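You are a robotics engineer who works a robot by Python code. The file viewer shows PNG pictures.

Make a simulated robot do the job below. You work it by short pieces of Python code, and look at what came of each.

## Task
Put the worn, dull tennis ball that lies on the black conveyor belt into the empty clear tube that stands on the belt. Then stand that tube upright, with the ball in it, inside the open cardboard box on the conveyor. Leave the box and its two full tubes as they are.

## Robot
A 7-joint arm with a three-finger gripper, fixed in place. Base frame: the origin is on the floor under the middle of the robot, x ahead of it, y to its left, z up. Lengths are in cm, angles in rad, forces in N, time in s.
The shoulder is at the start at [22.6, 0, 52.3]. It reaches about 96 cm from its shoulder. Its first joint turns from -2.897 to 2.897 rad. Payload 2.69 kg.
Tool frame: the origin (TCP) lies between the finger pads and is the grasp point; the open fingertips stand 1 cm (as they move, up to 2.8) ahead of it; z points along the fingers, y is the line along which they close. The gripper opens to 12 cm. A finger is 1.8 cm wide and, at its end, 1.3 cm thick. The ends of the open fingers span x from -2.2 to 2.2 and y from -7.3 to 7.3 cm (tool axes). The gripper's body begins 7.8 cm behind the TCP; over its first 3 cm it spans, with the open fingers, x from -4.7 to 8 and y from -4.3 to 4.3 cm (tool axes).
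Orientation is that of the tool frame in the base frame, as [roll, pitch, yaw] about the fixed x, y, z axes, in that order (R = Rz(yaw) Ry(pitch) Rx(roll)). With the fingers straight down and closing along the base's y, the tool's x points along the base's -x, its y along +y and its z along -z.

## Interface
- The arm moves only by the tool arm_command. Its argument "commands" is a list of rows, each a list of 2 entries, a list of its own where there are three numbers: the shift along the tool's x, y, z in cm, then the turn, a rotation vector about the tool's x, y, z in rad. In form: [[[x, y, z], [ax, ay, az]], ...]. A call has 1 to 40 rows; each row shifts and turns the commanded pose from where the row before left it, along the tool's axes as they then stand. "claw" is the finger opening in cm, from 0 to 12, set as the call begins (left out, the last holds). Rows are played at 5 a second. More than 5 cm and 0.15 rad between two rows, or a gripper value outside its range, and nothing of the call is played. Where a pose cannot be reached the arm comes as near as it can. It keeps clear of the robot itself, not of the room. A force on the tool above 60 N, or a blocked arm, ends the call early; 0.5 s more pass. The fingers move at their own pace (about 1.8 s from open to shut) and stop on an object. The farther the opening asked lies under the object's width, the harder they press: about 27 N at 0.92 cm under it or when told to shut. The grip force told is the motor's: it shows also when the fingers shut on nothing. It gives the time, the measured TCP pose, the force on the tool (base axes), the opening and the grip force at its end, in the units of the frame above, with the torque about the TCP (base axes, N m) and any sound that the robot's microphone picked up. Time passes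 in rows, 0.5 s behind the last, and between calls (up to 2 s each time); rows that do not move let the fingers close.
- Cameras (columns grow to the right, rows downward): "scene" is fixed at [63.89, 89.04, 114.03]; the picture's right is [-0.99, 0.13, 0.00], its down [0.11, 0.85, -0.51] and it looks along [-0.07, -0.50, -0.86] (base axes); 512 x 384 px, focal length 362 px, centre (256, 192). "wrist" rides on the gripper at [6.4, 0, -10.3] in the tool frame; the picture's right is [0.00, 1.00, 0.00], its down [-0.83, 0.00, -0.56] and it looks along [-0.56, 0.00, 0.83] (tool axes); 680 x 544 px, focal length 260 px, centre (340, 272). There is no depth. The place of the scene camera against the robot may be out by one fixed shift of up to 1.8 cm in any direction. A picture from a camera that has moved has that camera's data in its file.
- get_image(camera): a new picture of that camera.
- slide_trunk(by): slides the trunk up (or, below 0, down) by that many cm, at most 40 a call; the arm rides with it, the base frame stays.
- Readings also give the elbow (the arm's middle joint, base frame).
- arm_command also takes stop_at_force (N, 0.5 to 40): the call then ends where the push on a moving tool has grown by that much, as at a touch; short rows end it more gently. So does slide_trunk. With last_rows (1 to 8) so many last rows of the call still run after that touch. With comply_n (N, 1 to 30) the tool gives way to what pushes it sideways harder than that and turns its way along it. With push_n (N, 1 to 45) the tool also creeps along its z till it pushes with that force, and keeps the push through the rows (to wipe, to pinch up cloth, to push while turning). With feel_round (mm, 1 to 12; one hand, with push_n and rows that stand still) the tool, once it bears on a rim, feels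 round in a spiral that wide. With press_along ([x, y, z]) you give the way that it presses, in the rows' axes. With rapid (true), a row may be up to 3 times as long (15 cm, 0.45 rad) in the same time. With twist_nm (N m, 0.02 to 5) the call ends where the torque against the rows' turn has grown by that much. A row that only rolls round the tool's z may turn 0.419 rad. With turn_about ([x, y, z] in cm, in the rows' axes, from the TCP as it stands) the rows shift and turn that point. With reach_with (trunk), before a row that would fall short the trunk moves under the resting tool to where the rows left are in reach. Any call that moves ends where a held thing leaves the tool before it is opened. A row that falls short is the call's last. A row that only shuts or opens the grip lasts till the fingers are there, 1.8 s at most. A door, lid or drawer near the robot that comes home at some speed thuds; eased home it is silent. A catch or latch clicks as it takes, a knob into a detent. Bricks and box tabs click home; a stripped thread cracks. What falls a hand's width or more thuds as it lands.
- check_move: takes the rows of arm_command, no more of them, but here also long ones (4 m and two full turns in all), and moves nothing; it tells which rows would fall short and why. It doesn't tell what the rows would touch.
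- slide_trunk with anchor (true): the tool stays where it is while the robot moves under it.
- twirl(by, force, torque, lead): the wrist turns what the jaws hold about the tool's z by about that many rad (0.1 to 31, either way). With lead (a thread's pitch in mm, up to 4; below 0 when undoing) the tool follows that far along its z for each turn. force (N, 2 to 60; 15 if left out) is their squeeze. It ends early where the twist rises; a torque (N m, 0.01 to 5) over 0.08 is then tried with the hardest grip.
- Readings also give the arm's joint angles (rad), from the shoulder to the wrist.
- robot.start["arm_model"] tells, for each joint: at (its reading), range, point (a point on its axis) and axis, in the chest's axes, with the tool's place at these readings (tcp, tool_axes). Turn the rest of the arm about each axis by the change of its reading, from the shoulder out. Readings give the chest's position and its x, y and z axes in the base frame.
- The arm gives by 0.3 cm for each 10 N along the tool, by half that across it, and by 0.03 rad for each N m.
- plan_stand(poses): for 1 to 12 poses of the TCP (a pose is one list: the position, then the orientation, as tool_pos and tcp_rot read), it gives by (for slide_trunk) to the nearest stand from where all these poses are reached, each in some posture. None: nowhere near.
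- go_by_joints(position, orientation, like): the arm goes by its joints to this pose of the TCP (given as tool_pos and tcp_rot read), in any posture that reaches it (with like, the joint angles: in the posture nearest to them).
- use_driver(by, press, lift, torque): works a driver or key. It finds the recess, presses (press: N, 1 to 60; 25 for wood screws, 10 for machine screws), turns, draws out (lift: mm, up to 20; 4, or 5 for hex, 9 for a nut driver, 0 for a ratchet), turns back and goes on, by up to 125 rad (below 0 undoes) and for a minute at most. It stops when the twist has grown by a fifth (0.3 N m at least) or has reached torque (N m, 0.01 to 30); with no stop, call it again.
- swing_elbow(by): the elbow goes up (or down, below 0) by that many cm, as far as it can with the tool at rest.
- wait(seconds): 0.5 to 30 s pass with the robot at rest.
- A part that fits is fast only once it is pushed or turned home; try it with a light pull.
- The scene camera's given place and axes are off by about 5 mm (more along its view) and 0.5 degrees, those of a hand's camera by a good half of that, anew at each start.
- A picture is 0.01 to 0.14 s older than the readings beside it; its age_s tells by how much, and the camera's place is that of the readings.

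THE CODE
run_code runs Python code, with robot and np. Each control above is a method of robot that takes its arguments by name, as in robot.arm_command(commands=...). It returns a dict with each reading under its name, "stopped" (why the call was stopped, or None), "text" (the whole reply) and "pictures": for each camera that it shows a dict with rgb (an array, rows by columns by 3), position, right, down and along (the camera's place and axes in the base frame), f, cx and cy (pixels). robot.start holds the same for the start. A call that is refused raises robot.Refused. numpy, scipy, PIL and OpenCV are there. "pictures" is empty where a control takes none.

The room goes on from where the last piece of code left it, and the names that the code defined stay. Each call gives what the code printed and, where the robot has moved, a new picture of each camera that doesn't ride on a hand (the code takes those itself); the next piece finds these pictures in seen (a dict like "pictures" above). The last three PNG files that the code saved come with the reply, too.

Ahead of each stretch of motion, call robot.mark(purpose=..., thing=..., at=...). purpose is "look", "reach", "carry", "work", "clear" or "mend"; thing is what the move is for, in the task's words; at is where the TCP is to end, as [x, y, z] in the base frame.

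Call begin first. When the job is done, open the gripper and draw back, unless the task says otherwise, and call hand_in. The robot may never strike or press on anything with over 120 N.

Request:
begin()

```text
The code runs in /workdir/runs/start0.
time: 0.0
tool_pos: [43.38, 53.52, 58.83]
tcp_rot: [3.14, 0.001, -3.141]
force: [-0.7, 0.0, 0.4]
ft_torque: [0.03, 0.01, 0.0]
gripper_width: 11.99
grasp_force: 0.0
joint angles: [-1.803, 1.941, 1.248, 1.114, -1.787, -2.011, 0.579]
elbow: [17.89, 33.09, 66.58]
trunk travel left (down, up): [-10.0, 51.3]
chest position: [12.6, 0.05, 52.2]
chest axes: [[1.0, -0.0002, 0.0], [0.0002, 1.0, 0.0], [0.0, 0.0, 1.0]]
at 0 s; pictures: scene
```

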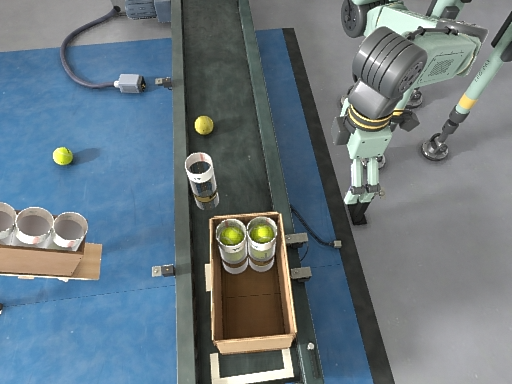

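```python
import numpy as np, cv2
from PIL import Image
print({k:(v if k not in('pictures','text') else None) for k,v in robot.start.items()})
s=robot.get_image(camera='scene'); w=robot.get_image(camera='wrist')
print(s.keys())
for r in (s,w):
    for k,p in r['pictures'].items():
        print(k,{a:b for a,b in p.items() if a!='rgb'})
S0=s['pictures']['scene']; W0=w['pictures']['wrist']
Image.fromarray(S0['rgb']).resize((1536,1152),Image.LANCZOS).save('s0.png')
Image.fromarray(S0['rgb'][100:384,150:350]).resize((1000,1420),Image.LANCZOS).save('s0c.png')
Image.fromarray(W0['rgb']).resize((1360,1088),Image.LANCZOS).save('w0.png')
```

```text
{'stopped': None, 'text': None, 'time': 0.0, 'tool_pos': [43.38, 53.52, 58.83], 'tcp_rot': [3.14, 0.001, -3.141], 'force': [-0.7, 0.0, 0.4], 'ft_torque': [0.03, 0.01, 0.0], 'gripper_width': 11.99, 'grasp_force': 0.0, 'joint angles': [-1.803, 1.941, 1.248, 1.114, -1.787, -2.011, 0.579], 'elbow': [17.89, 33.09, 66.58], 'trunk travel left (down, up)': [-10.0, 51.3], 'chest position': [12.6, 0.05, 52.2], 'chest axes': [[1.0, -0.0002, 0.0], [0.0002, 1.0, 0.0], [0.0, 0.0, 1.0]], 'pictures': None, 'arm_model': {'at': [-1.8038, 1.94063, 1.24756, 1.11422, -1.78669, -2.00992, 0.58032], 'range': [[-2.86234, 2.86234], [-1.15192, 2.16421], [-2.56563, 2.56563], [0.03491, 2.56563], [-2.86234, 2.86234], [-2.00713, 2.00713], [-3.00197, 3.00197]], 'point': [[10.0, 0.0, 10.0], [10.0, 0.0, 0.0], [7.68, 9.8, 3.9], [5.6, 33.04, 14.06], [12.16, 41.46, 19.64], [30.69, 53.6, 30.05], [30.69, 53.6, 23.05]], 'axis': [[0.0, 0.0, -1.0], [0.973, 0.2309, 0.0], [-0.2153, 0.9072, 0.3615], [0.2299, 0.4069, -0.8841], [0.757, 0.4961, 0.4252], [0.5481, -0.8364, 0.0], [0.0, 0.0, -1.0]], 'slides': [False, False, False, False, False, False, False], 'tcp': [30.69, 53.6, 6.51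], 'tool_axes': [[-1.0, 0.0002, 0.0], [0.0002, 1.0, 0.0], [0.0, 0.0, -1.0]]}}
dict_keys(['stopped', 'text', 'taken', 'pictures'])
scene {'position': array([ 63.89,  89.04, 114.03]), 'right': array([-0.9915,  0.1298,  0.    ]), 'down': array([ 0.1118,  0.8539, -0.5083]), 'along': array([-0.066 , -0.504 , -0.8612]), 'f': 361.7, 'cx': 256.0, 'cy': 192.0, 'age_s': 0.045}
wrist {'position': array([36.89, 53.53, 69.27]), 'right': array([-0.0037,  1.    ,  0.0017]), 'down': array([0.8313, 0.0022, 0.5557]), 'along': array([ 0.5557,  0.0034, -0.8313]), 'f': 259.6, 'cx': 340.0, 'cy': 272.0, 'age_s': 0.032}
at 0 s; pictures: s0.png, s0c.png, w0.png
```

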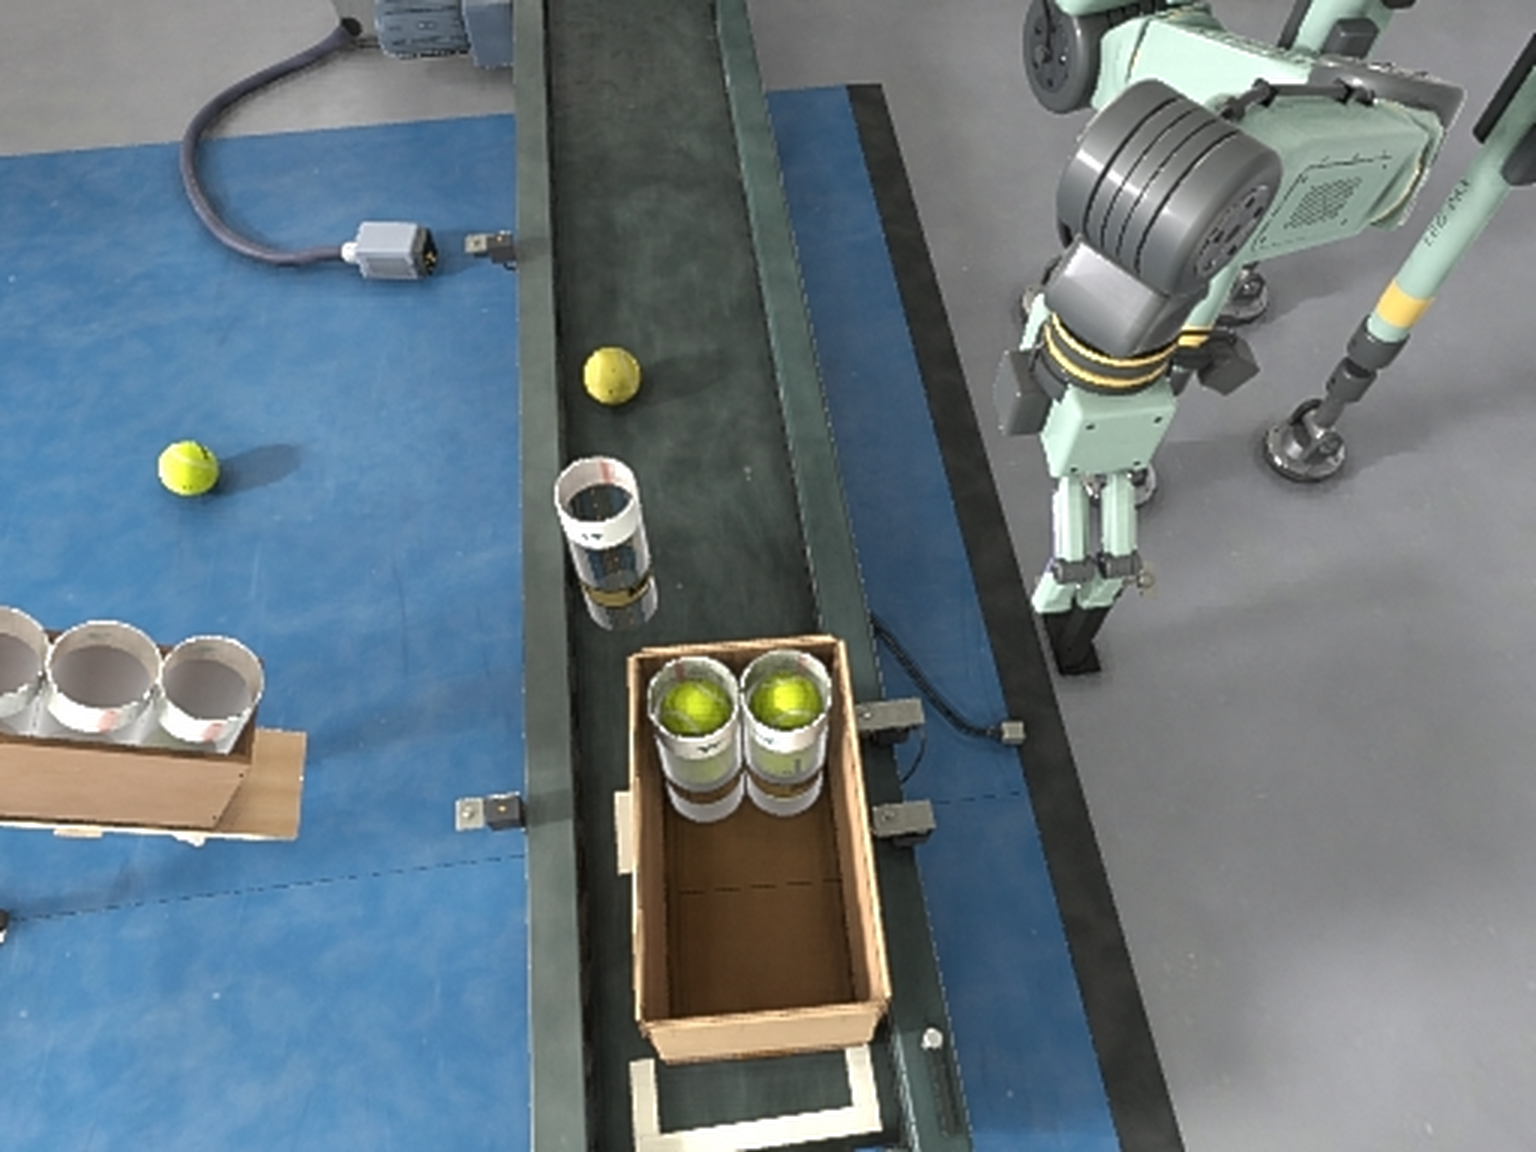

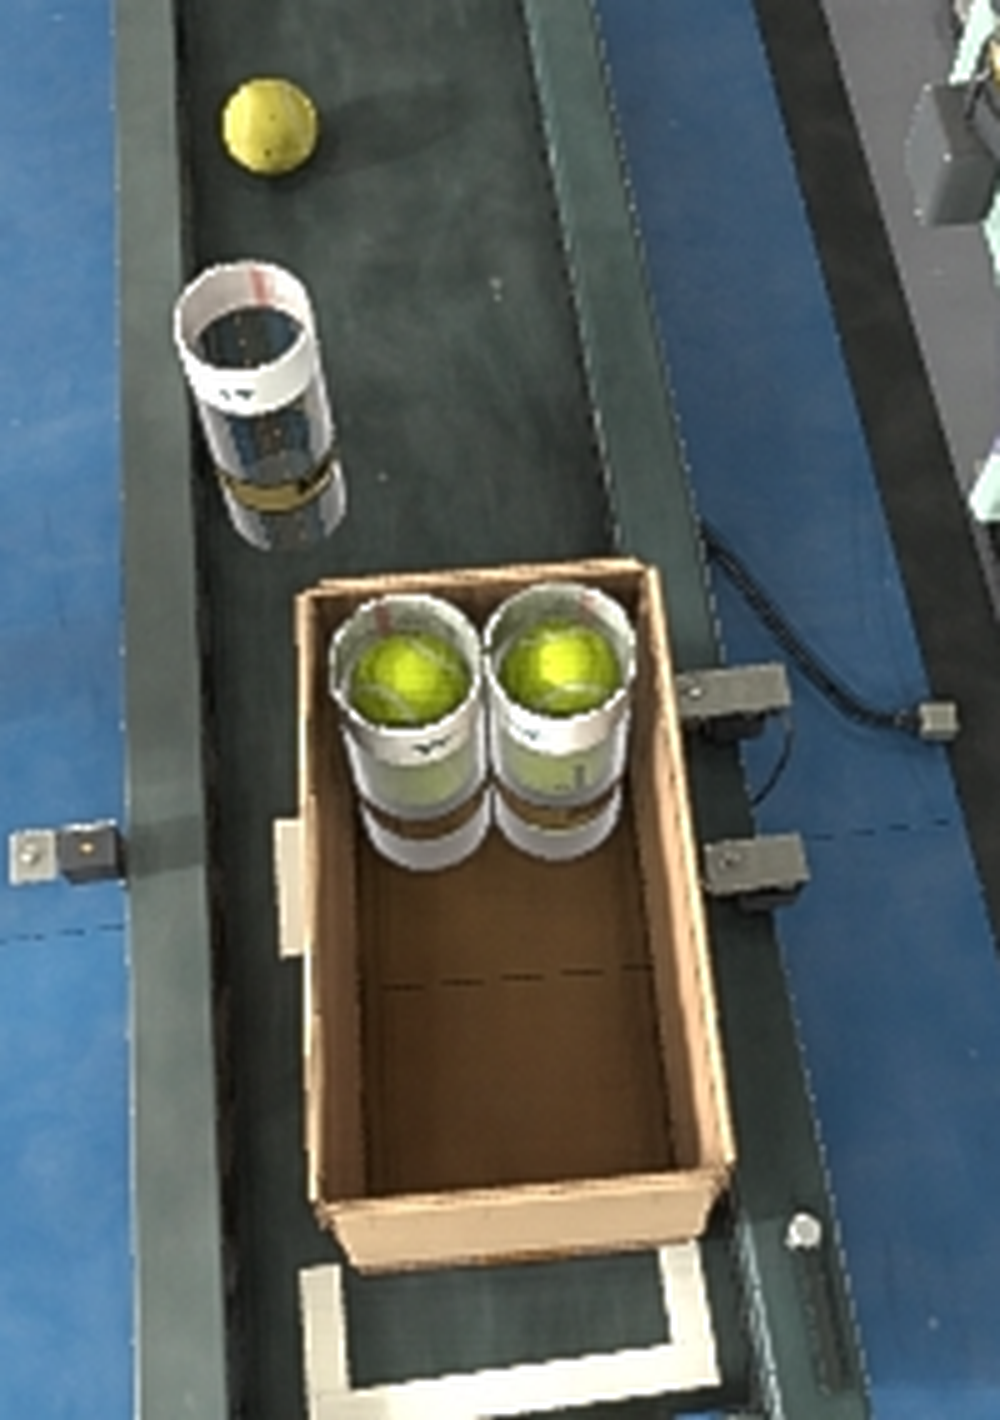

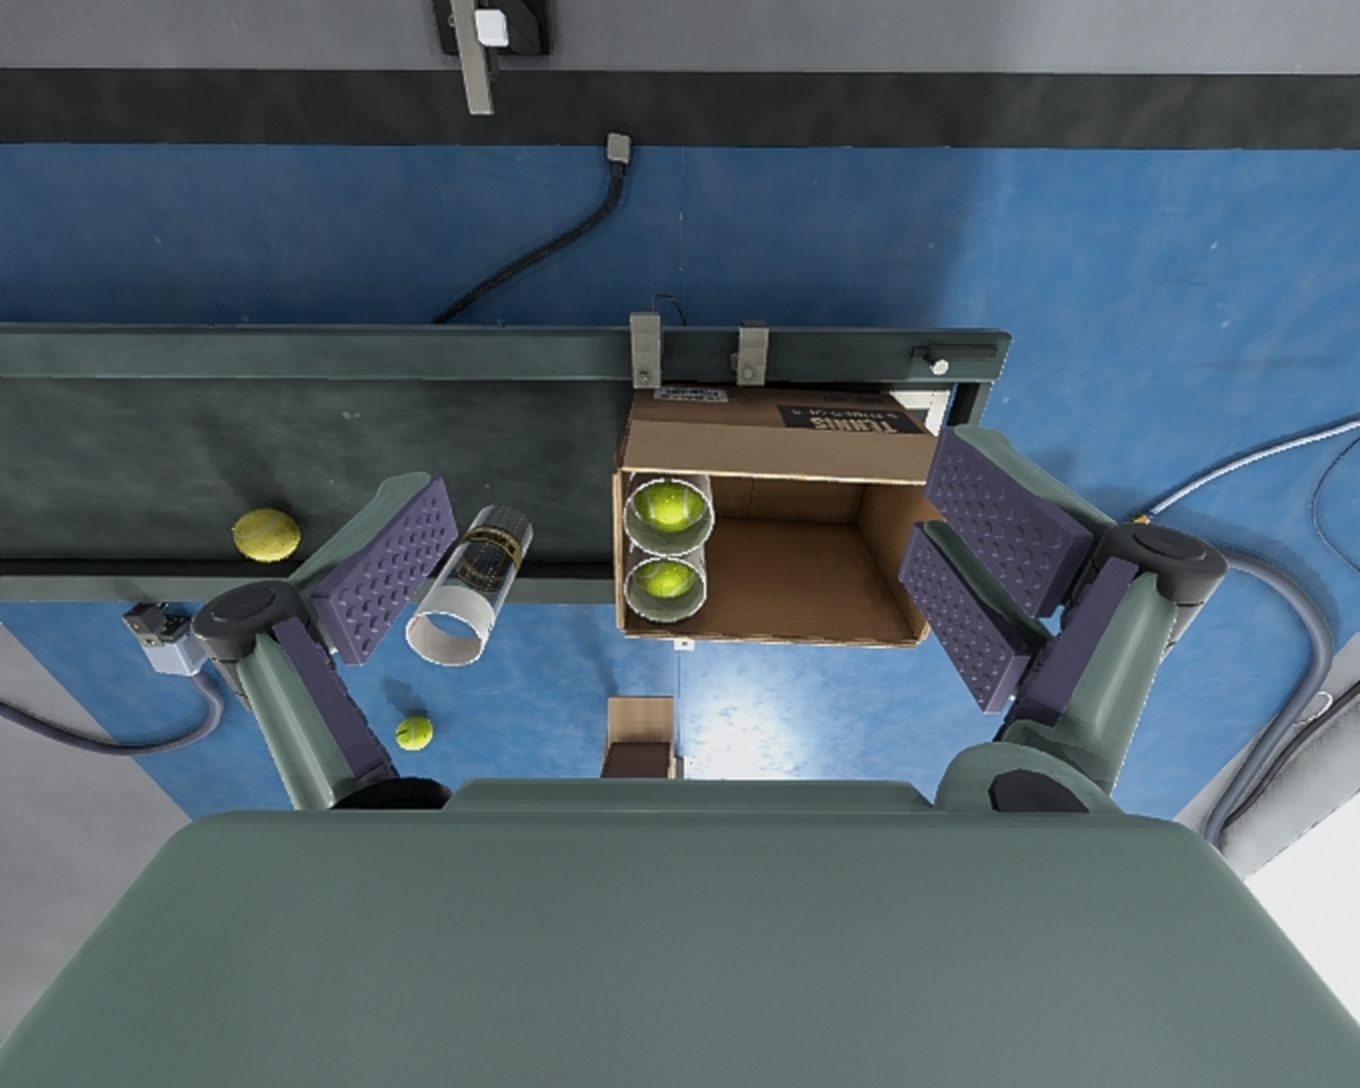

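```python
from PIL import ImageDraw
def crop(P,x0,y0,x1,y1,k,name,grid=10,pts=None):
    im=Image.fromarray(P['rgb'][y0:y1,x0:x1]).resize(((x1-x0)*k,(y1-y0)*k),Image.BICUBIC)
    d=ImageDraw.Draw(im)
    if grid:
      for x in range((x0//grid+1)*grid,x1,grid):
        d.line([((x-x0+.5)*k,0),((x-x0+.5)*k,8)],fill=(255,0,0)); d.text(((x-x0+.5)*k+2,8),str(x),fill=(255,255,0))
      for y in range((y0//grid+1)*grid,y1,grid):
        d.line([(0,(y-y0+.5)*k),(8,(y-y0+.5)*k)],fill=(255,0,0)); d.text((10,(y-y0+.5)*k-5),str(y),fill=(255,255,0))
    if pts is not None:
        for u,v in pts:
            a,b=(u-x0+.5)*k,(v-y0+.5)*k
            d.ellipse([a-1.5,b-1.5,a+1.5,b+1.5],fill=(255,0,0))
    im.save(name)
def ray(P,u,v):
    d=np.array(P['along'])+np.array(P['right'])*(u+.5-P['cx'])/P['f']+np.array(P['down'])*(v+.5-P['cy'])/P['f']
    return np.array(P['position'],float),d/np.linalg.norm(d)
def proj(P,X):
    X=np.atleast_2d(X)-np.array(P['position']); z=X@P['along']
    return np.c_[P['cx']+P['f']*(X@P['right'])/z-.5,P['cy']+P['f']*(X@P['down'])/z-.5]
def tri(*obs):
    A=np.zeros((3,3));b=np.zeros(3);rs=[]
    for P,u,v in obs:
        o,d=ray(P,u,v);M=np.eye(3)-np.outer(d,d);A+=M;b+=M@o;rs.append((o,M))
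    X=np.linalg.solve(A,b)
    return X.round(2),[round(float(np.linalg.norm(M@(X-o))),2) for o,M in rs]
def onz(P,u,v,z):
    o,d=ray(P,u,v);return (o+d*(z-o[2])/d[2]).round(2)
crop(S0,170,105,250,225,10,'a.png')
crop(W0,105,235,280,345,8,'b.png')
crop(W0,295,145,510,335,6,'c.png')
```

```text
at 0 s; pictures: a.png, b.png, c.png
```

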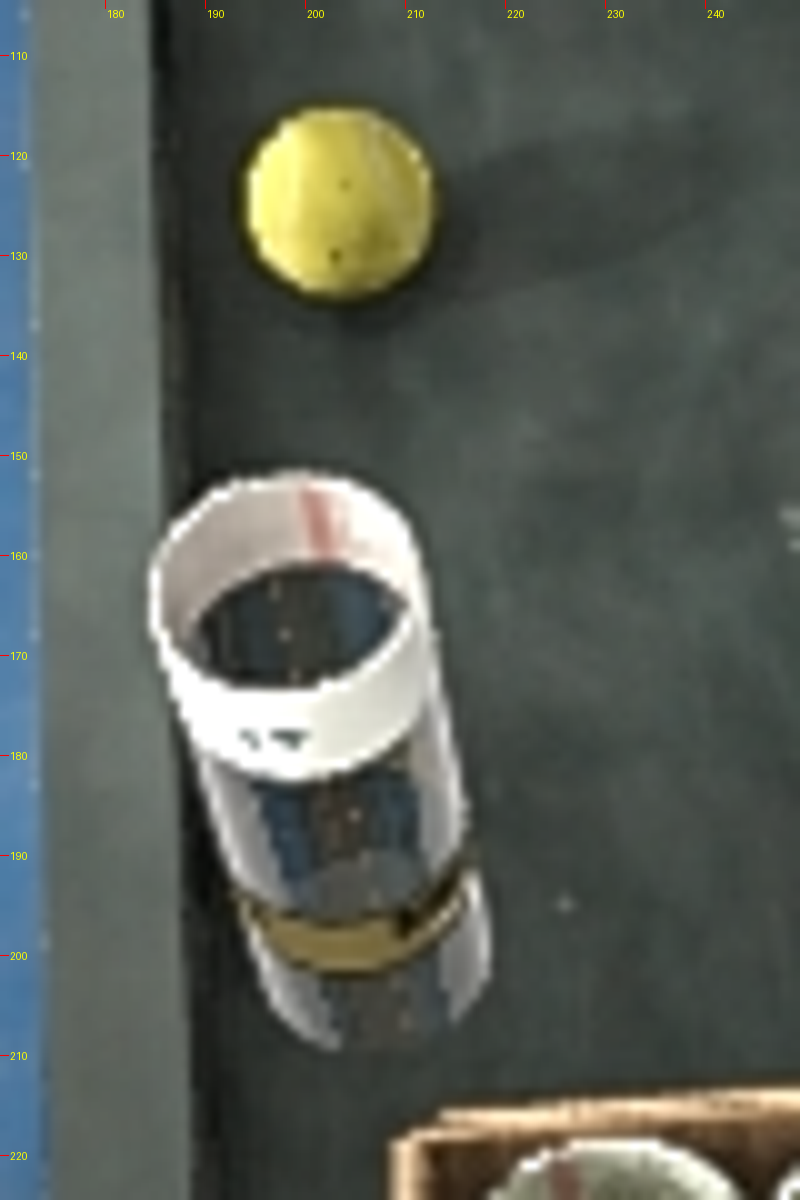

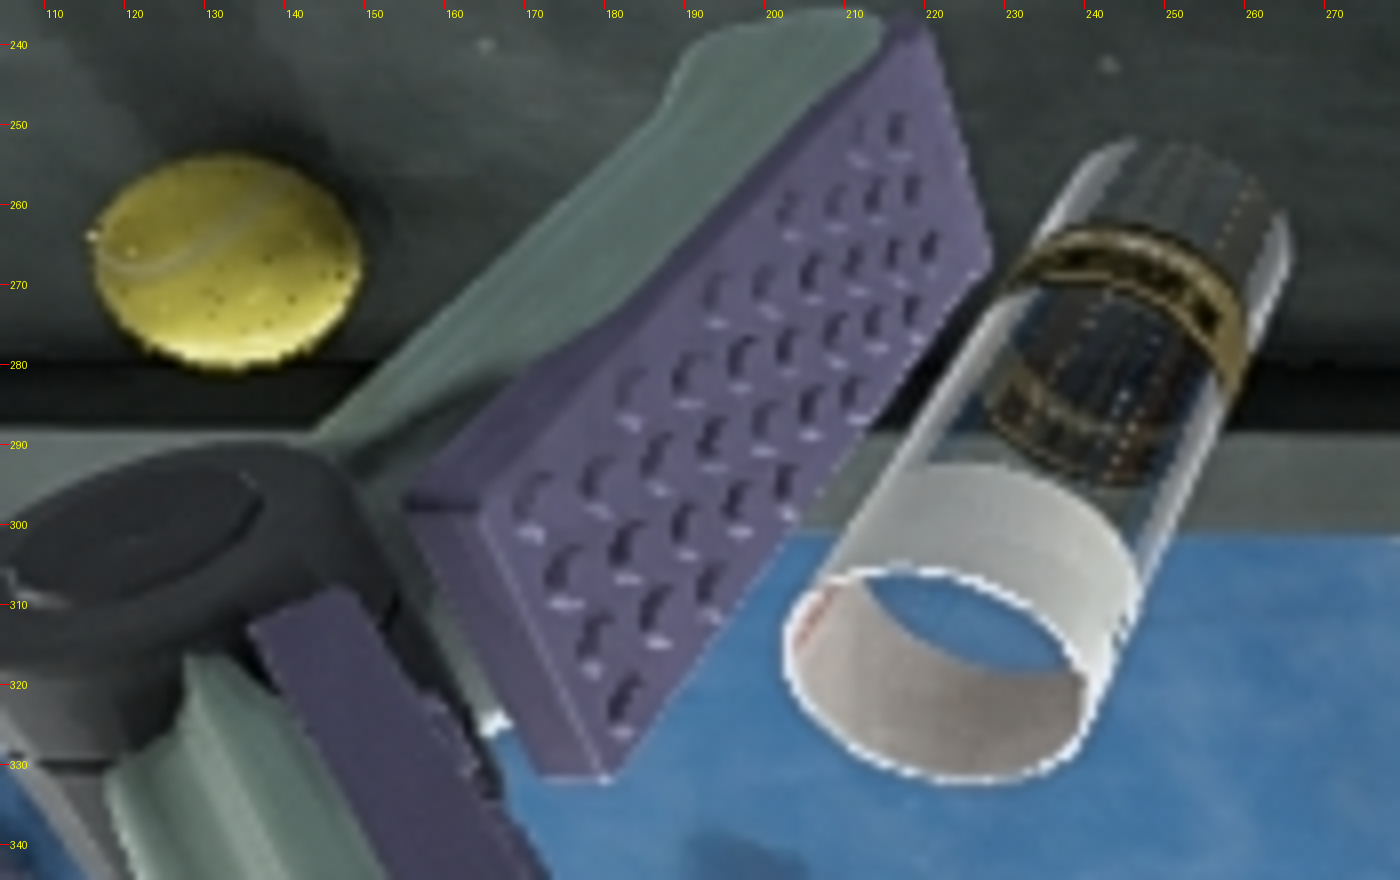

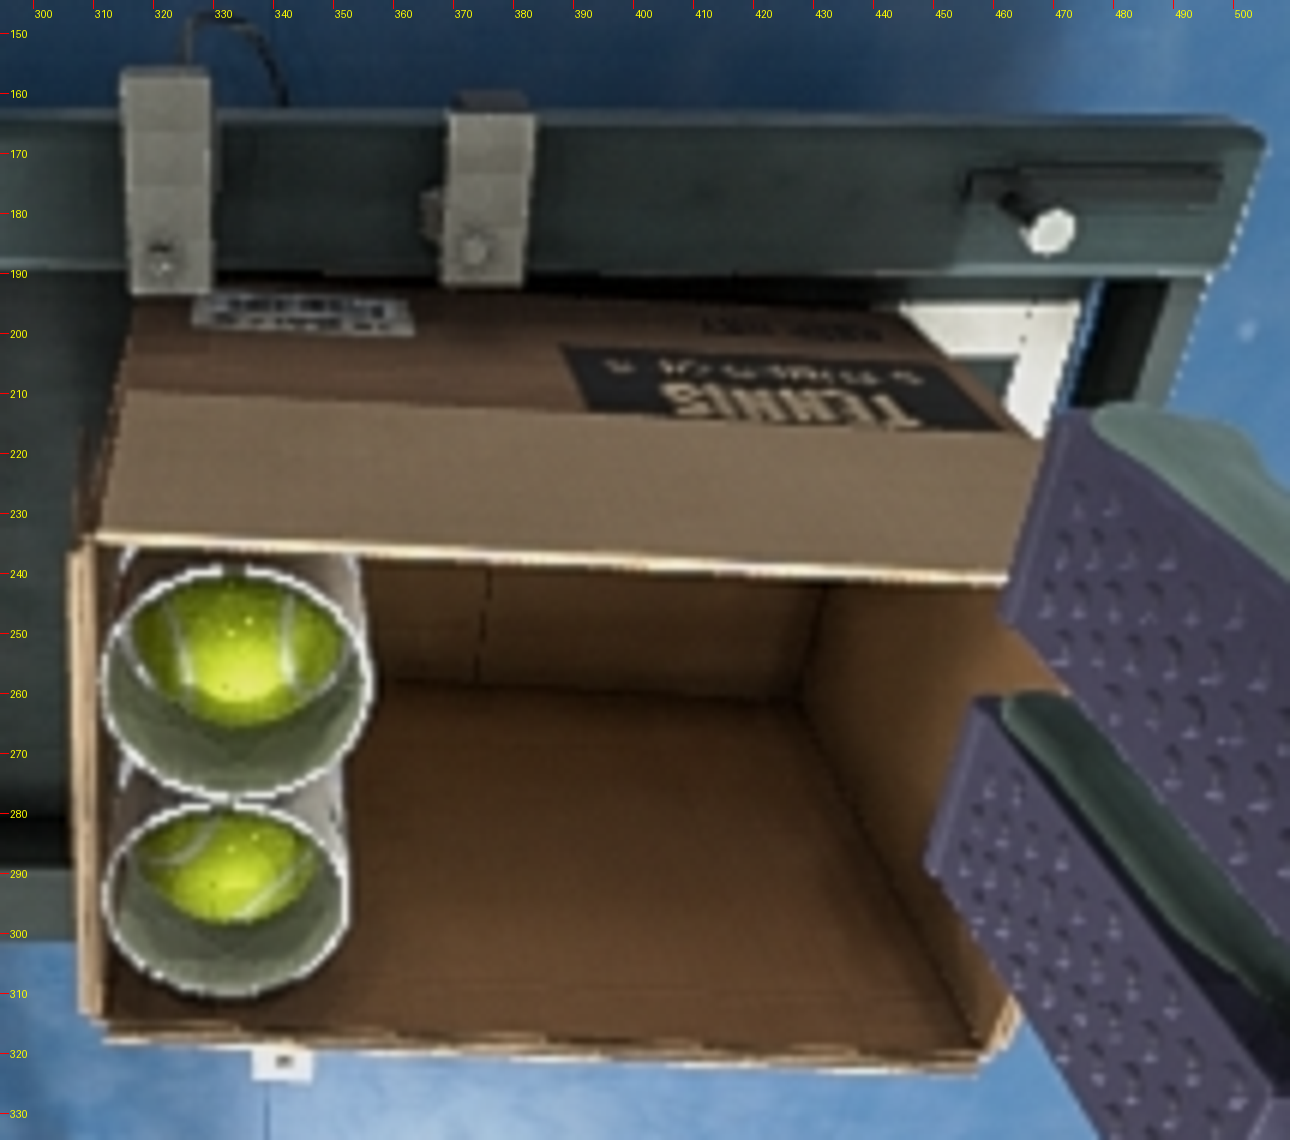

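```python
crop(S0,195,200,325,365,8,'d.png')
```

```text
at 0 s; pictures: d.png
```

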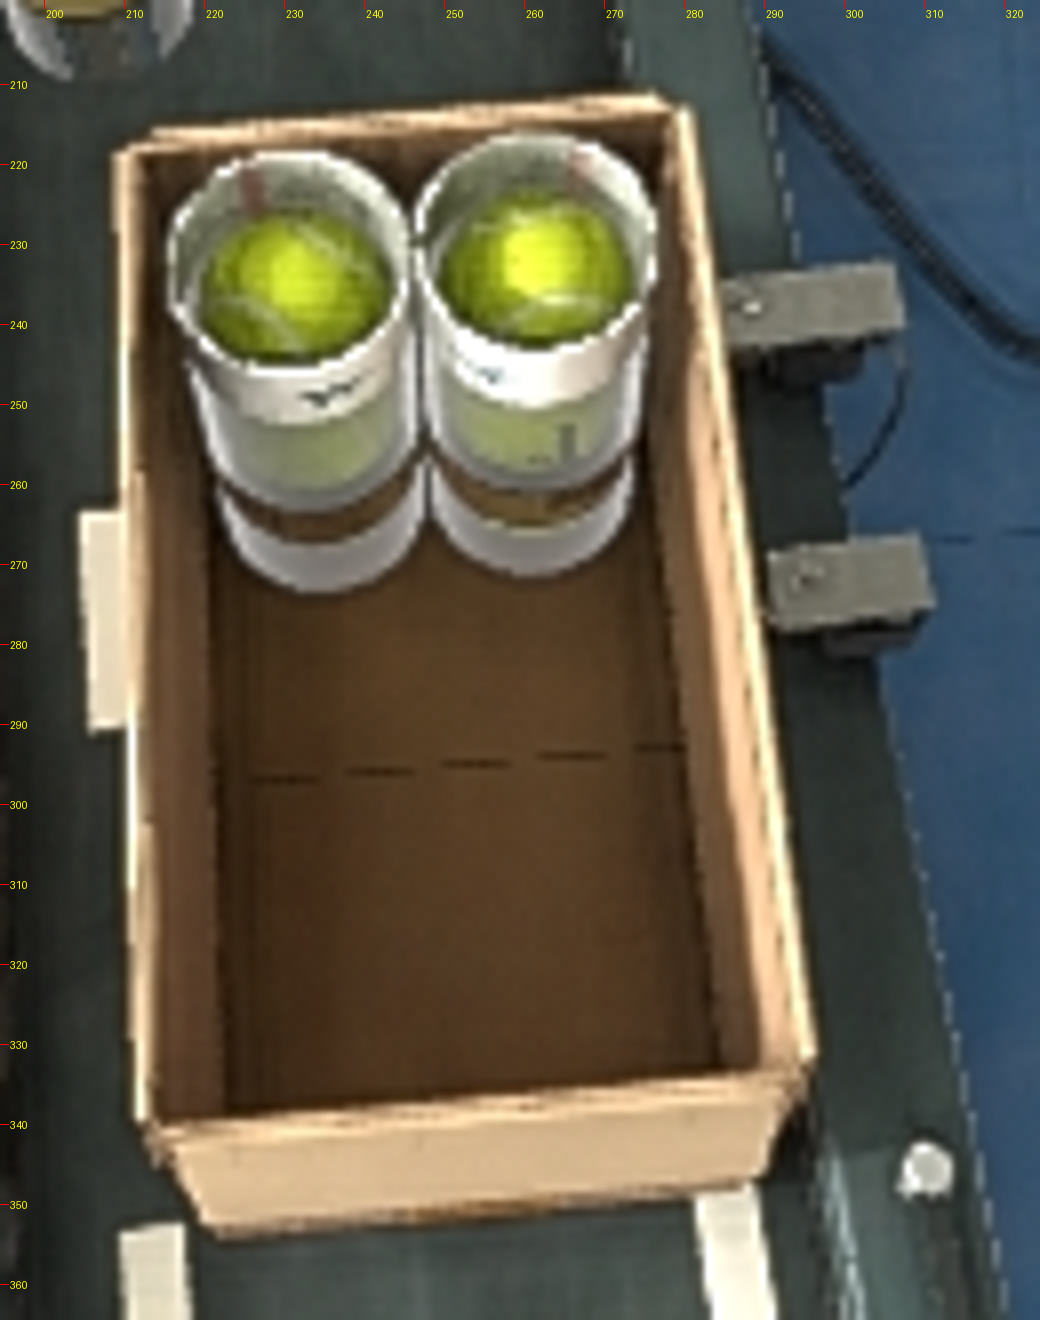

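```python
F={
'ball':((203.5,124.5),(133,267)),
'tubetop':((198,162.7),(221.7,318.7)),
'tubebot':((206.5,199.5),(249,264)),
'spot1':((226,194.7),(243,242.3)),
'spot2':((249,157.5),(175,207)),
'fullA':((261.5,229.5),(334,258.2)),
'fullB':((230.5,232.2),(332.2,294.3)),
'bolt':((310.3,345.5),(469.7,182.7)),
'screw1':((288.3,237.3),(321.5,188)),
'screw2':((295.3,271.8),(373.5,186)),
'box_near_low':((279.8,213.3),(310.5,234)),
'box_far_low':((210,218.8),(312,316.5)),
'box_far_hi':((212.5,339.5),(457,322)),
'ball2':((62.5,155.7),(206.8,366)),
'plug':((337.5,244),(309,73.5)),
}
for k,(a,b) in F.items(): print(k,*tri((S0,*a),(W0,*b)))
```

```text
ball [70.98  3.46 16.81] [0.54, 0.54]
tubetop [71.99 31.04 33.24] [0.27, 0.27]
tubebot [72.11 30.79 13.14] [0.11, 0.11]
spot1 [65.68 30.55 13.88] [0.15, 0.15]
spot2 [56.71 17.81 14.81] [0.27, 0.27]
fullA [57.78 52.91 34.12] [0.13, 0.13]
fullB [65.26 52.52 33.85] [0.12, 0.12]
bolt [49.55 78.22 19.87] [0.48, 0.48]
screw1 [50.05 50.71 22.38] [0.35, 0.35]
screw2 [49.88 60.15 21.3 ] [0.43, 0.43]
box_near_low [52.91 49.7  35.45] [0.24, 0.24]
box_far_low [69.83 48.76 34.64] [0.05, 0.05]
box_far_hi [71.45 76.02 34.06] [0.39, 0.39]
ball2 [124.1    1.77   5.71] [0.47, 0.47]
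plug [32.5  48.02  5.63] [0.57, 0.57]
at 0 s; pictures: none, as the robot has not moved
```

```python
from scipy.spatial.transform import Rotation as Rot, Slerp
from scipy.interpolate import CubicSpline
from scipy.optimize import least_squares
for nm,(u,v) in {'far rail in':(133,288.3),'far rail out':(230,301),'belt far edge':(133,279.5),'near rail in':(133,188),'near rail out':(133,162)}.items():
    print(nm,[onz(W0,u,v,z) for z in (14,16)])
for nm,(u,v) in {'far rail in':(185,125),'far rail out':(172.5,125),'belt far edge':(188,125),'near rail in':(255,125),'near rail out':(271,125)}.items():
    print(nm,[onz(S0,u,v,z) for z in (14,16)])
RD=np.diag([-1.,1,-1])
state={'p':np.array(robot.start['tool_pos']),'R':Rot.from_euler('xyz',robot.start['tcp_rot']).as_matrix()}
def path_rows(way,R1=None,vmax=3.6,p0=None,R0=None,ramp=3):
    p0=state['p'] if p0 is None else np.array(p0,float); R0=state['R'] if R0 is None else R0
    R1=R0 if R1 is None else R1
    P=np.array([p0]+[np.array(w,float) for w in way])
    s=np.r_[0,np.cumsum(np.linalg.norm(np.diff(P,axis=0),axis=1))]
    if len(P)>2:
        cs=CubicSpline(s,P,bc_type='natural'); D=cs(np.linspace(0,s[-1],400))
    else: D=np.linspace(P[0],P[1],400)
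    L=np.r_[0,np.cumsum(np.linalg.norm(np.diff(D,axis=0),axis=1))]
    ang=np.linalg.norm(Rot.from_matrix(R0.T@R1).as_rotvec())
    n=1
    while True:
        w=np.array([min(1,(i+1)/(ramp+1),(n-i)/(ramp+1)) for i in range(n)]); w/=w.sum()
        if w.max()*L[-1]<=vmax and w.max()*ang<=0.12: break
        n+=1
    t=np.clip(np.cumsum(w),0,1); sl=Slerp([0,1],Rot.from_matrix([R0,R1]))
    rows=[];pp,Rp=p0,R0;pts=[]
    for ti in t:
        p=np.array([np.interp(ti*L[-1],L,D[:,k]) for k in range(3)]);R=sl(ti).as_matrix()
        rows.append([(Rp.T@(p-pp)).round(4).tolist(),Rot.from_matrix(Rp.T@R).as_rotvec().round(5).tolist()]);pp,Rp=p,R;pts.append(p)
    return rows,np.array(pts)
def upd(r):
    state['p']=np.array(r['tool_pos']);state['R']=Rot.from_euler('xyz',r['tcp_rot']).as_matrix();print(r['text'])
rows,pts=path_rows([(58,31,51),(69,9,36),(71,3.5,27),(71,3.5,17)],RD)
print(len(rows));print(robot.check_move(commands=rows)['text'])
for poses in ([[71,3.5,17,3.1416,0,3.1416],[72,31,42,3.1416,0,3.1416],[72,31,30,3.1416,0,3.1416],[72,31,57,3.1416,0,3.1416],[62,66,57,3.1416,0,3.1416],[62,66,31,3.1416,0,3.1416]],):
    print(robot.plan_stand(poses=poses)['text'])
rows,pts=path_rows([(71,3.5,17)],RD)
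rr=[]
prev=state['p']
for q in [(58,31,51),(71,3.5,27),(71,3.5,17),(71,5,42),(72,31,42),(72,31,31),(72,31,57),(62,66,57),(62,66,31),(62,66,48)]:
    rr.append([(RD.T@(np.array(q)-prev)).tolist(),[0,0,0]]);prev=np.array(q)
print(robot.check_move(commands=rr)['text'])
```

```text
far rail in [array([79.38, -1.41, 14.  ]), array([77.84,  0.58, 16.  ])]
far rail out [array([83.74, 23.47, 14.  ]), array([82.04, 24.56, 16.  ])]
belt far edge [array([76.49, -0.14, 14.  ]), array([75.05,  1.8 , 16.  ])]
near rail in [array([52.81, 10.21, 14.  ]), array([52.23, 11.78, 16.  ])]
near rail out [array([47.66, 12.46, 14.  ]), array([47.27, 13.94, 16.  ])]
far rail in [array([77.79, -0.38, 14.  ]), array([77.51,  1.41, 16.  ])]
far rail out [array([82.26, -0.96, 14.  ]), array([81.89,  0.84, 16.  ])]
belt far edge [array([76.72, -0.24, 14.  ]), array([76.46,  1.55, 16.  ])]
near rail in [array([52.79,  2.9 , 14.  ]), array([53.01,  4.62, 16.  ])]
near rail out [array([47.08,  3.64, 14.  ]), array([47.41,  5.35, 16.  ])]
25
every row is in reach
by: None
would fall short: row 8, 9, 10 (row 8: the arm is stretched; short by 16.8 cm and 0.0 rad; no clear posture reaches the last pose from here; with reach_with the robot looks for a place from which the rows are in reach)
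at 0 s; pictures: scene
```

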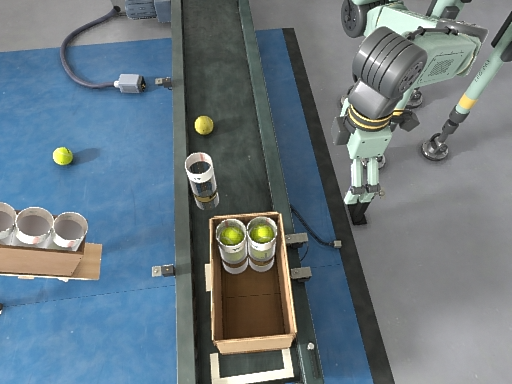

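```python
robot.mark(purpose='reach',thing='worn, dull tennis ball',at=[71,3.5,18])
rows,pts=path_rows([(61,27,47.5)],RD,vmax=4.2,ramp=2)
r=robot.arm_command(commands=rows);upd(r)
print(r['pictures'].keys())
W1=robot.get_image(camera='wrist')['pictures']['wrist']
Image.fromarray(W1['rgb']).resize((1360,1088),Image.LANCZOS).save('w1.png')
```

```text
time: 2.7
tool_pos: [60.91, 27.11, 47.4]
tcp_rot: [3.138, 0.0, -3.141]
force: [-0.5, -0.2, 0.4]
ft_torque: [-0.02, 0.03, -0.01]
gripper_width: 11.99
grasp_force: 0.0
joint angles: [-1.573, 1.899, 1.34, 1.791, -1.944, -1.714, -0.283]
elbow: [26.09, 33.85, 64.82]
joints allow a turn about the tool's z of: [3.316, -0.524]
trunk travel left (down, up): [-10.0, 51.3]
chest position: [12.65, 0.08, 52.25]
chest axes: [[1.0, 0.0, 0.0], [0.0, 1.0, 0.0], [0.0, 0.0, 1.0]]
dict_keys([])
at 3 s; pictures: scene, w1.png
```

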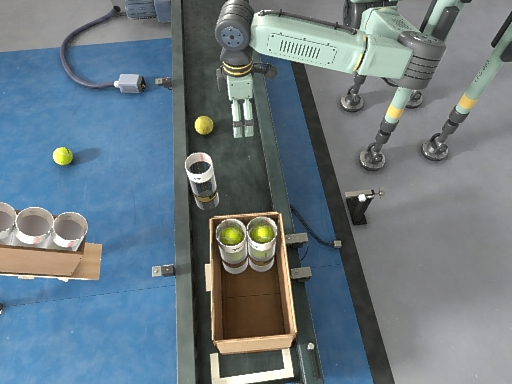

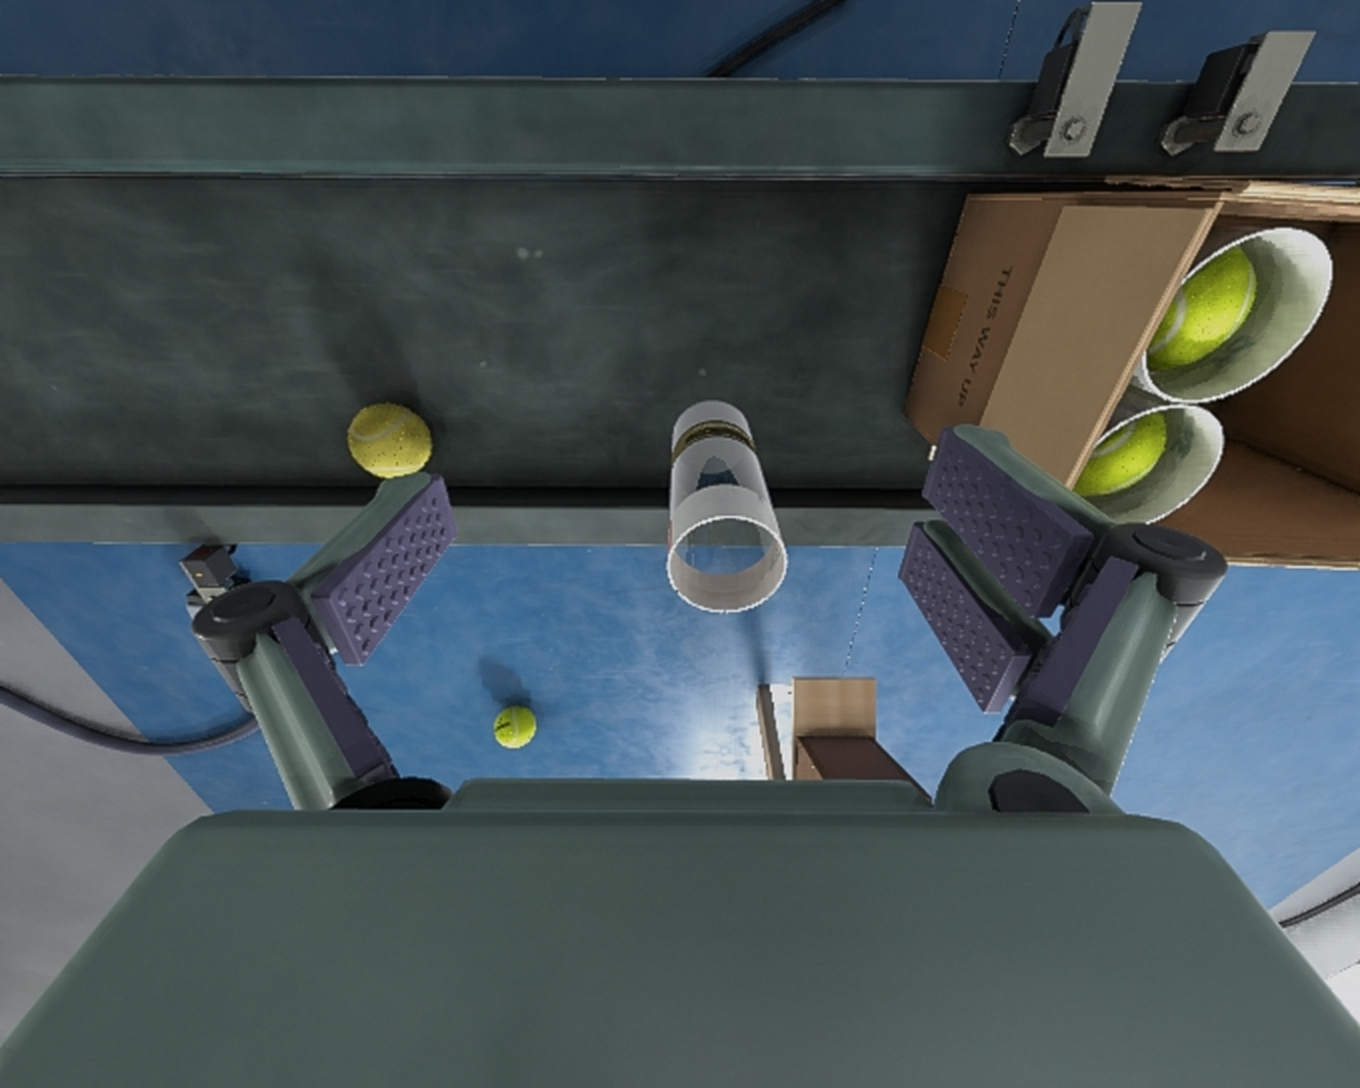

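```python
from scipy.ndimage import map_coordinates
def ridge_pts(P,c,r,span=3.0,n=72,mask=None):
    g=P['rgb'].astype(float).min(axis=2); th=np.linspace(0,2*np.pi,n,endpoint=False)
    X=np.c_[c[0]+r*np.cos(th),c[1]+r*np.sin(th),np.full(n,c[2])]; U=proj(P,X)
    T=np.roll(U,-1,0)-np.roll(U,1,0);N=np.c_[T[:,1],-T[:,0]];N/=np.linalg.norm(N,axis=1)[:,None]
    s=np.arange(-span,span+.01,.1);out=[]
    for u,nn in zip(U,N):
        q=u+s[:,None]*nn;v=map_coordinates(g,[q[:,1],q[:,0]],order=3);i=v.argmax()
        if 2<i<len(s)-3 and (mask is None or mask(q[i])): out.append(q[i])
    return np.array(out)
def rays(P,U):
    d=np.array(P['along'])+np.outer((U[:,0]+.5-P['cx'])/P['f'],P['right'])+np.outer((U[:,1]+.5-P['cy'])/P['f'],P['down'])
    return d/np.linalg.norm(d,axis=1)[:,None]
def fit_circle(obs,x0,fix_r=None):
    def res(x):
        o=[]
        for P,U in obs:
            d=rays(P,U);p=np.array(P['position']);q=p+d*((x[2]-p[2])/d[:,2])[:,None]
            o.append(np.hypot(q[:,0]-x[0],q[:,1]-x[1])-(x[3] if fix_r is None else fix_r))
        return np.concatenate(o)
    s=least_squares(res,x0,loss='soft_l1',f_scale=.05);return s.x.round(3),np.median(abs(s.fun)).round(3)
print(tri((W0,221.7,318.7),(W1,363.3,282)))
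x=np.r_[tri((W0,221.7,318.7),(W1,363.3,282))[0],3.6]
for it in range(3):
    U0=ridge_pts(W0,x[:3],x[3],2.5);U1=ridge_pts(W1,x[:3],x[3],2.5)
    x,e=fit_circle([(W0,U0),(W1,U1)],x);print(x,e)
tube=x
def ball_pts(P,c,r=3.3,span=4,n=72,mask=None):
    im=P['rgb'].astype(float);g=(im[...,0]+im[...,1])/2-im[...,2]*0.6
    p=np.array(P['position']);d=c-p;D=np.linalg.norm(d);d/=D;a=np.cross(d,[0,1,0.3]);a/=np.linalg.norm(a);b=np.cross(d,a)
    th=np.linspace(0,2*np.pi,n,endpoint=False);al=np.arcsin(r/D)
    U=proj(P,p+10*(np.cos(al)*d+np.sin(al)*(np.outer(np.cos(th),a)+np.outer(np.sin(th),b))))
    N=U-U.mean(0);N/=np.linalg.norm(N,axis=1)[:,None];s=np.arange(-span,span+.01,.1);out=[]
    for u,nn in zip(U,N):
        q=u+s[:,None]*nn;v=-np.gradient(map_coordinates(g,[q[:,1],q[:,0]],order=3));i=v.argmax()
        if 2<i<len(s)-3 and (mask is None or mask(q[i])): out.append(q[i])
    return np.array(out)
def fit_ball(obs,x0,fix_r=None):
    def res(x):
        return np.concatenate([np.linalg.norm(np.cross(rays(P,U),x[:3]-np.array(P['position'])),axis=1)-(x[3] if fix_r is None else fix_r) for P,U in obs])
    s=least_squares(res,x0,loss='soft_l1',f_scale=.05);return s.x.round(3),np.median(abs(s.fun)).round(3)
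x=np.r_[tri((W0,133,267),(W1,194.5,220))[0],3.3];print(x)
for it in range(3):
    B0=ball_pts(W0,x[:3],x[3]);B1=ball_pts(W1,x[:3],x[3]);x,e=fit_ball([(W0,B0),(W1,B1)],x);print(x,e)
ball=x
print('spot1',tri((W0,243,242.3),(W1,350.7,185.5)),'spot2',tri((W0,175,207),(W1,261,126)))
crop(W1,320,190,410,315,9,'a.png',pts=U1);crop(W1,160,190,230,250,12,'b.png',pts=B1)
crop(W1,440,70,680,300,5,'c.png')
```

```text
(array([73.69, 30.18, 31.35]), [0.03, 0.03])
[73.937 30.176 31.248  3.675] 0.025
[73.941 30.177 31.247  3.675] 0.028
[73.94  30.176 31.245  3.676] 0.026
[73.05  0.89 13.3   3.3 ]
[73.062  0.992 13.319  3.322] 0.025
[73.061  0.988 13.316  3.322] 0.027
[73.063  0.986 13.314  3.322] 0.028
spot1 (array([67.55, 29.21, 10.21]), [0.05, 0.05]) spot2 (array([58.47, 14.46,  9.33]), [0.16, 0.16])
at 3 s; pictures: a.png, b.png, c.png
```

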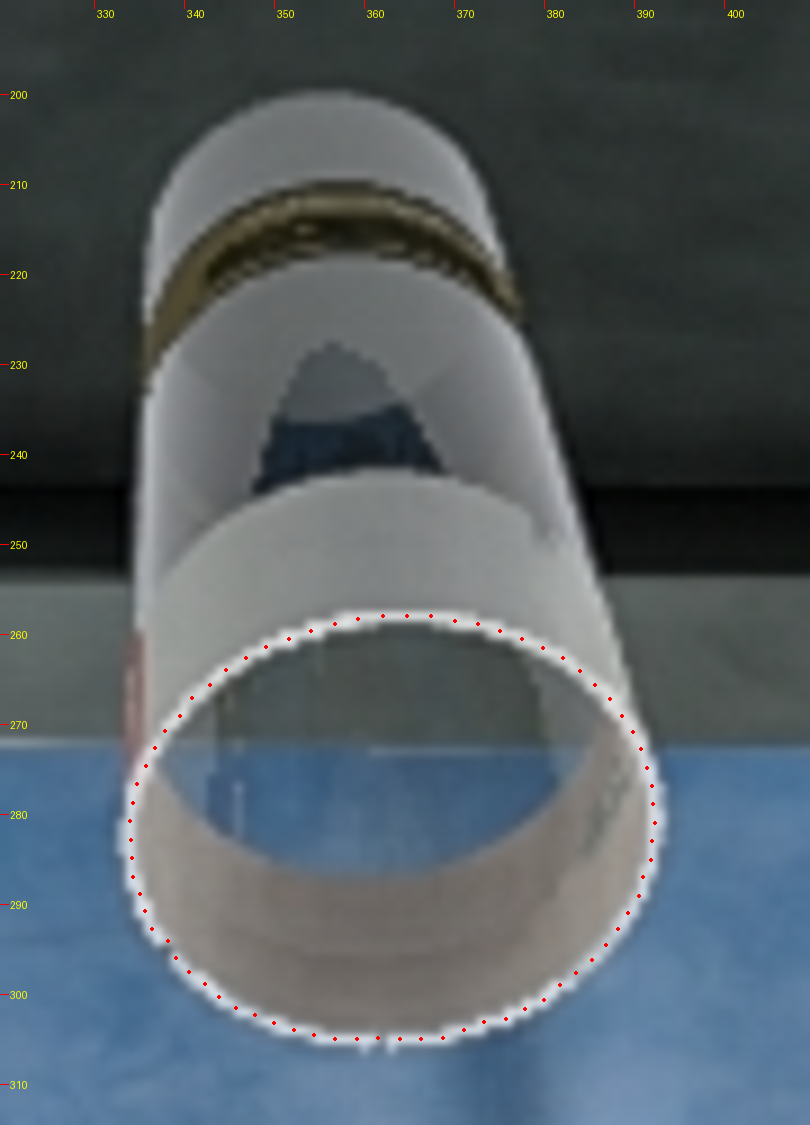

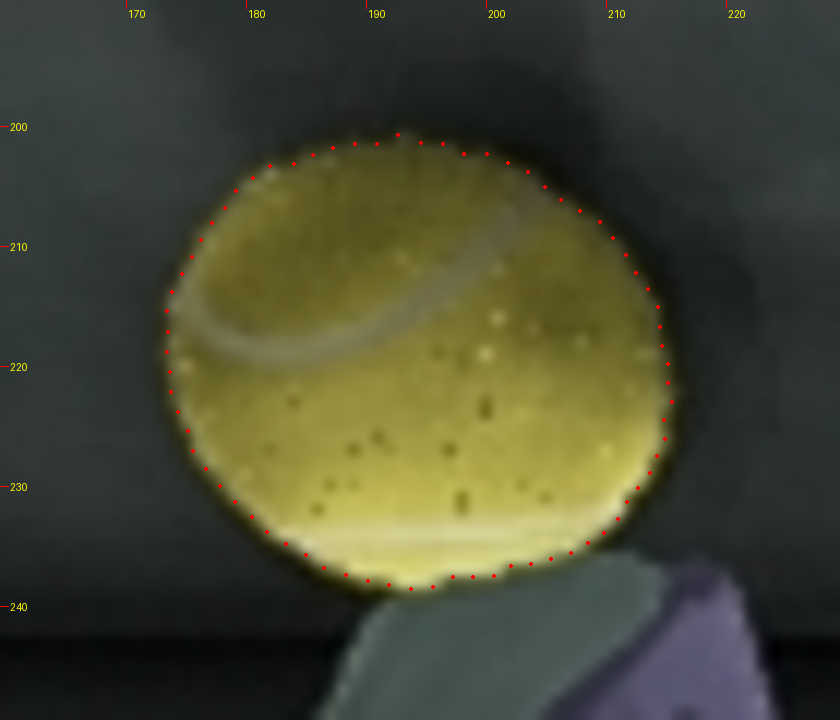

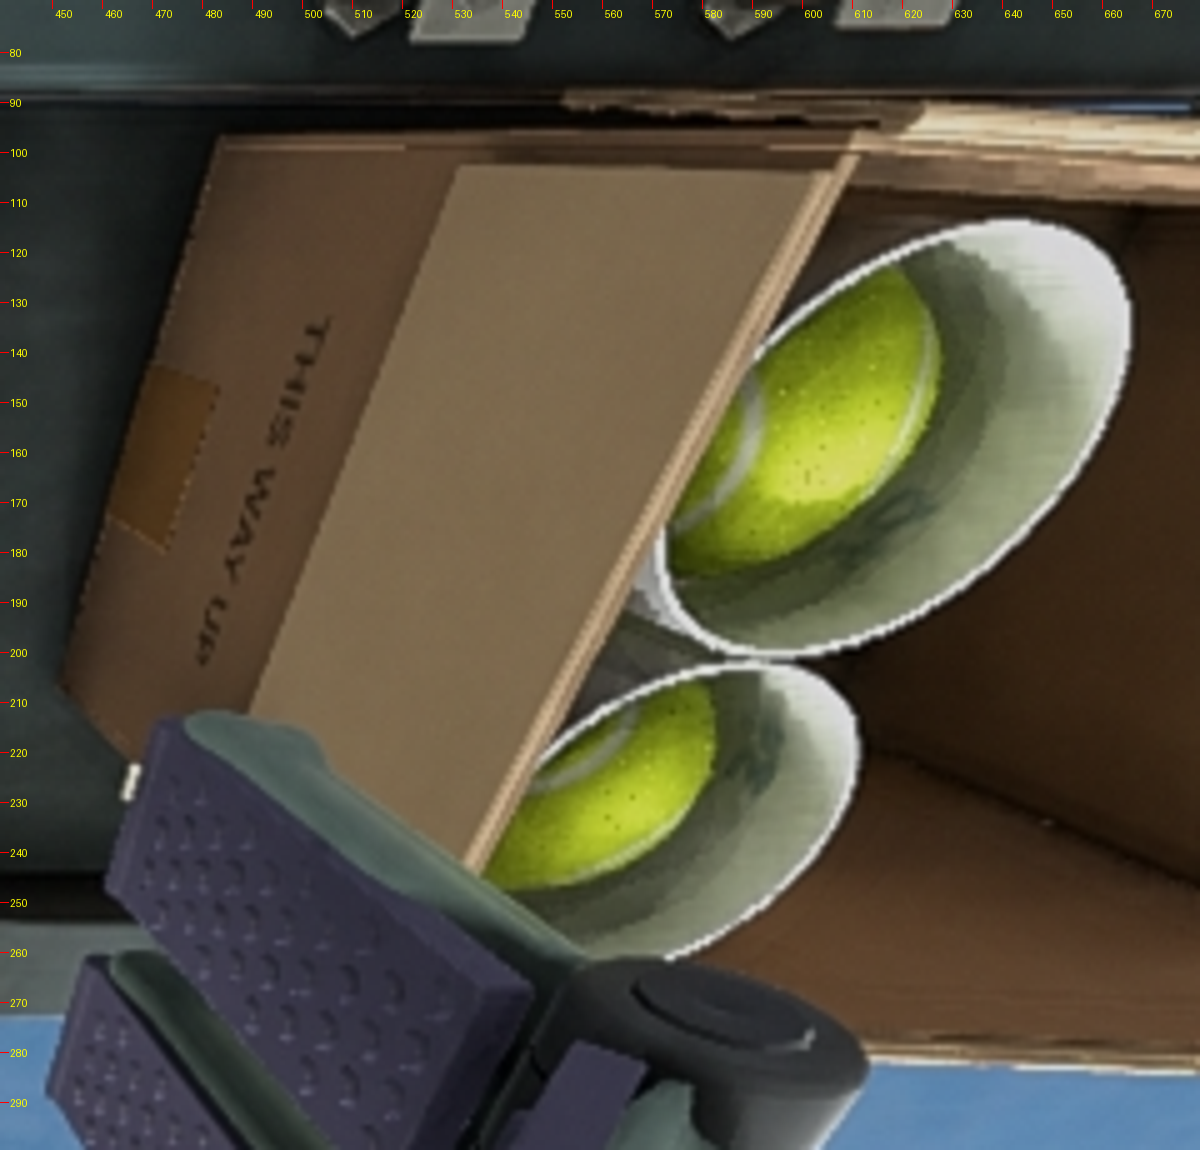

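```python
robot.mark(purpose='reach',thing='worn, dull tennis ball',at=[73.06,1.0,14.2])
rows,pts=path_rows([(69.5,9.5,35.5),(73.0,1.2,22)],RD,vmax=4.2,ramp=2)
print(pts.round(1)); c=robot.check_move(commands=rows)['text'];print(c)
if 'every row' in c:
    r=robot.arm_command(commands=rows,claw=9.5);upd(r)
    W2=robot.get_image(camera='wrist')['pictures']['wrist']
    x=ball.copy()
    for it in range(3):
        B2=ball_pts(W2,x[:3],x[3],span=6);x,e=fit_ball([(W0,B0),(W1,B1),(W2,B2)],x);print(x,e)
    print(fit_ball([(W2,B2)],x,fix_r=3.32),fit_ball([(W1,B1),(W2,B2)],x))
    crop(W2,0,0,680,544,2,'w2.png',grid=50,pts=B2)
```

```text
[[61.4 26.  46.9]
 [62.5 23.9 45.8]
 [64.1 20.7 44.1]
 [65.6 17.6 42.2]
 [67.1 14.6 40.2]
 [68.5 11.8 37.8]
 [69.7  9.2 35.1]
 [70.7  6.9 32.1]
 [71.5  4.8 28.8]
 [72.3  3.  25.4]
 [72.8  1.8 23.1]
 [73.   1.2 22. ]]
every row is in reach
time: 5.6
tool_pos: [73.1, 0.96, 22.07]
tcp_rot: [-3.134, -0.002, -3.141]
force: [-0.2, 0.7, -0.2]
ft_torque: [0.01, 0.04, 0.01]
gripper_width: 9.45
grasp_force: 0.0
joint angles: [-0.89, 1.614, 1.799, 1.772, -1.574, -1.335, -0.876]
elbow: [47.83, 25.88, 53.86]
joints allow a turn about the tool's z of: [3.84, -2.094]
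trunk travel left (down, up): [-10.0, 51.3]
chest position: [12.54, -0.12, 53.22]
chest axes: [[1.0, 0.0, 0.0], [0.0, 1.0, 0.0], [0.0, 0.0, 1.0]]
[73.123  0.937 13.264  3.346] 0.039
[73.124  0.932 13.258  3.348] 0.04
[73.124  0.932 13.259  3.348] 0.04
(array([73.032,  0.921, 13.756,  3.348]), np.float64(0.021)) (array([73.14 ,  0.93 , 13.262,  3.362]), np.float64(0.053))
at 6 s; pictures: scene, w2.png
```

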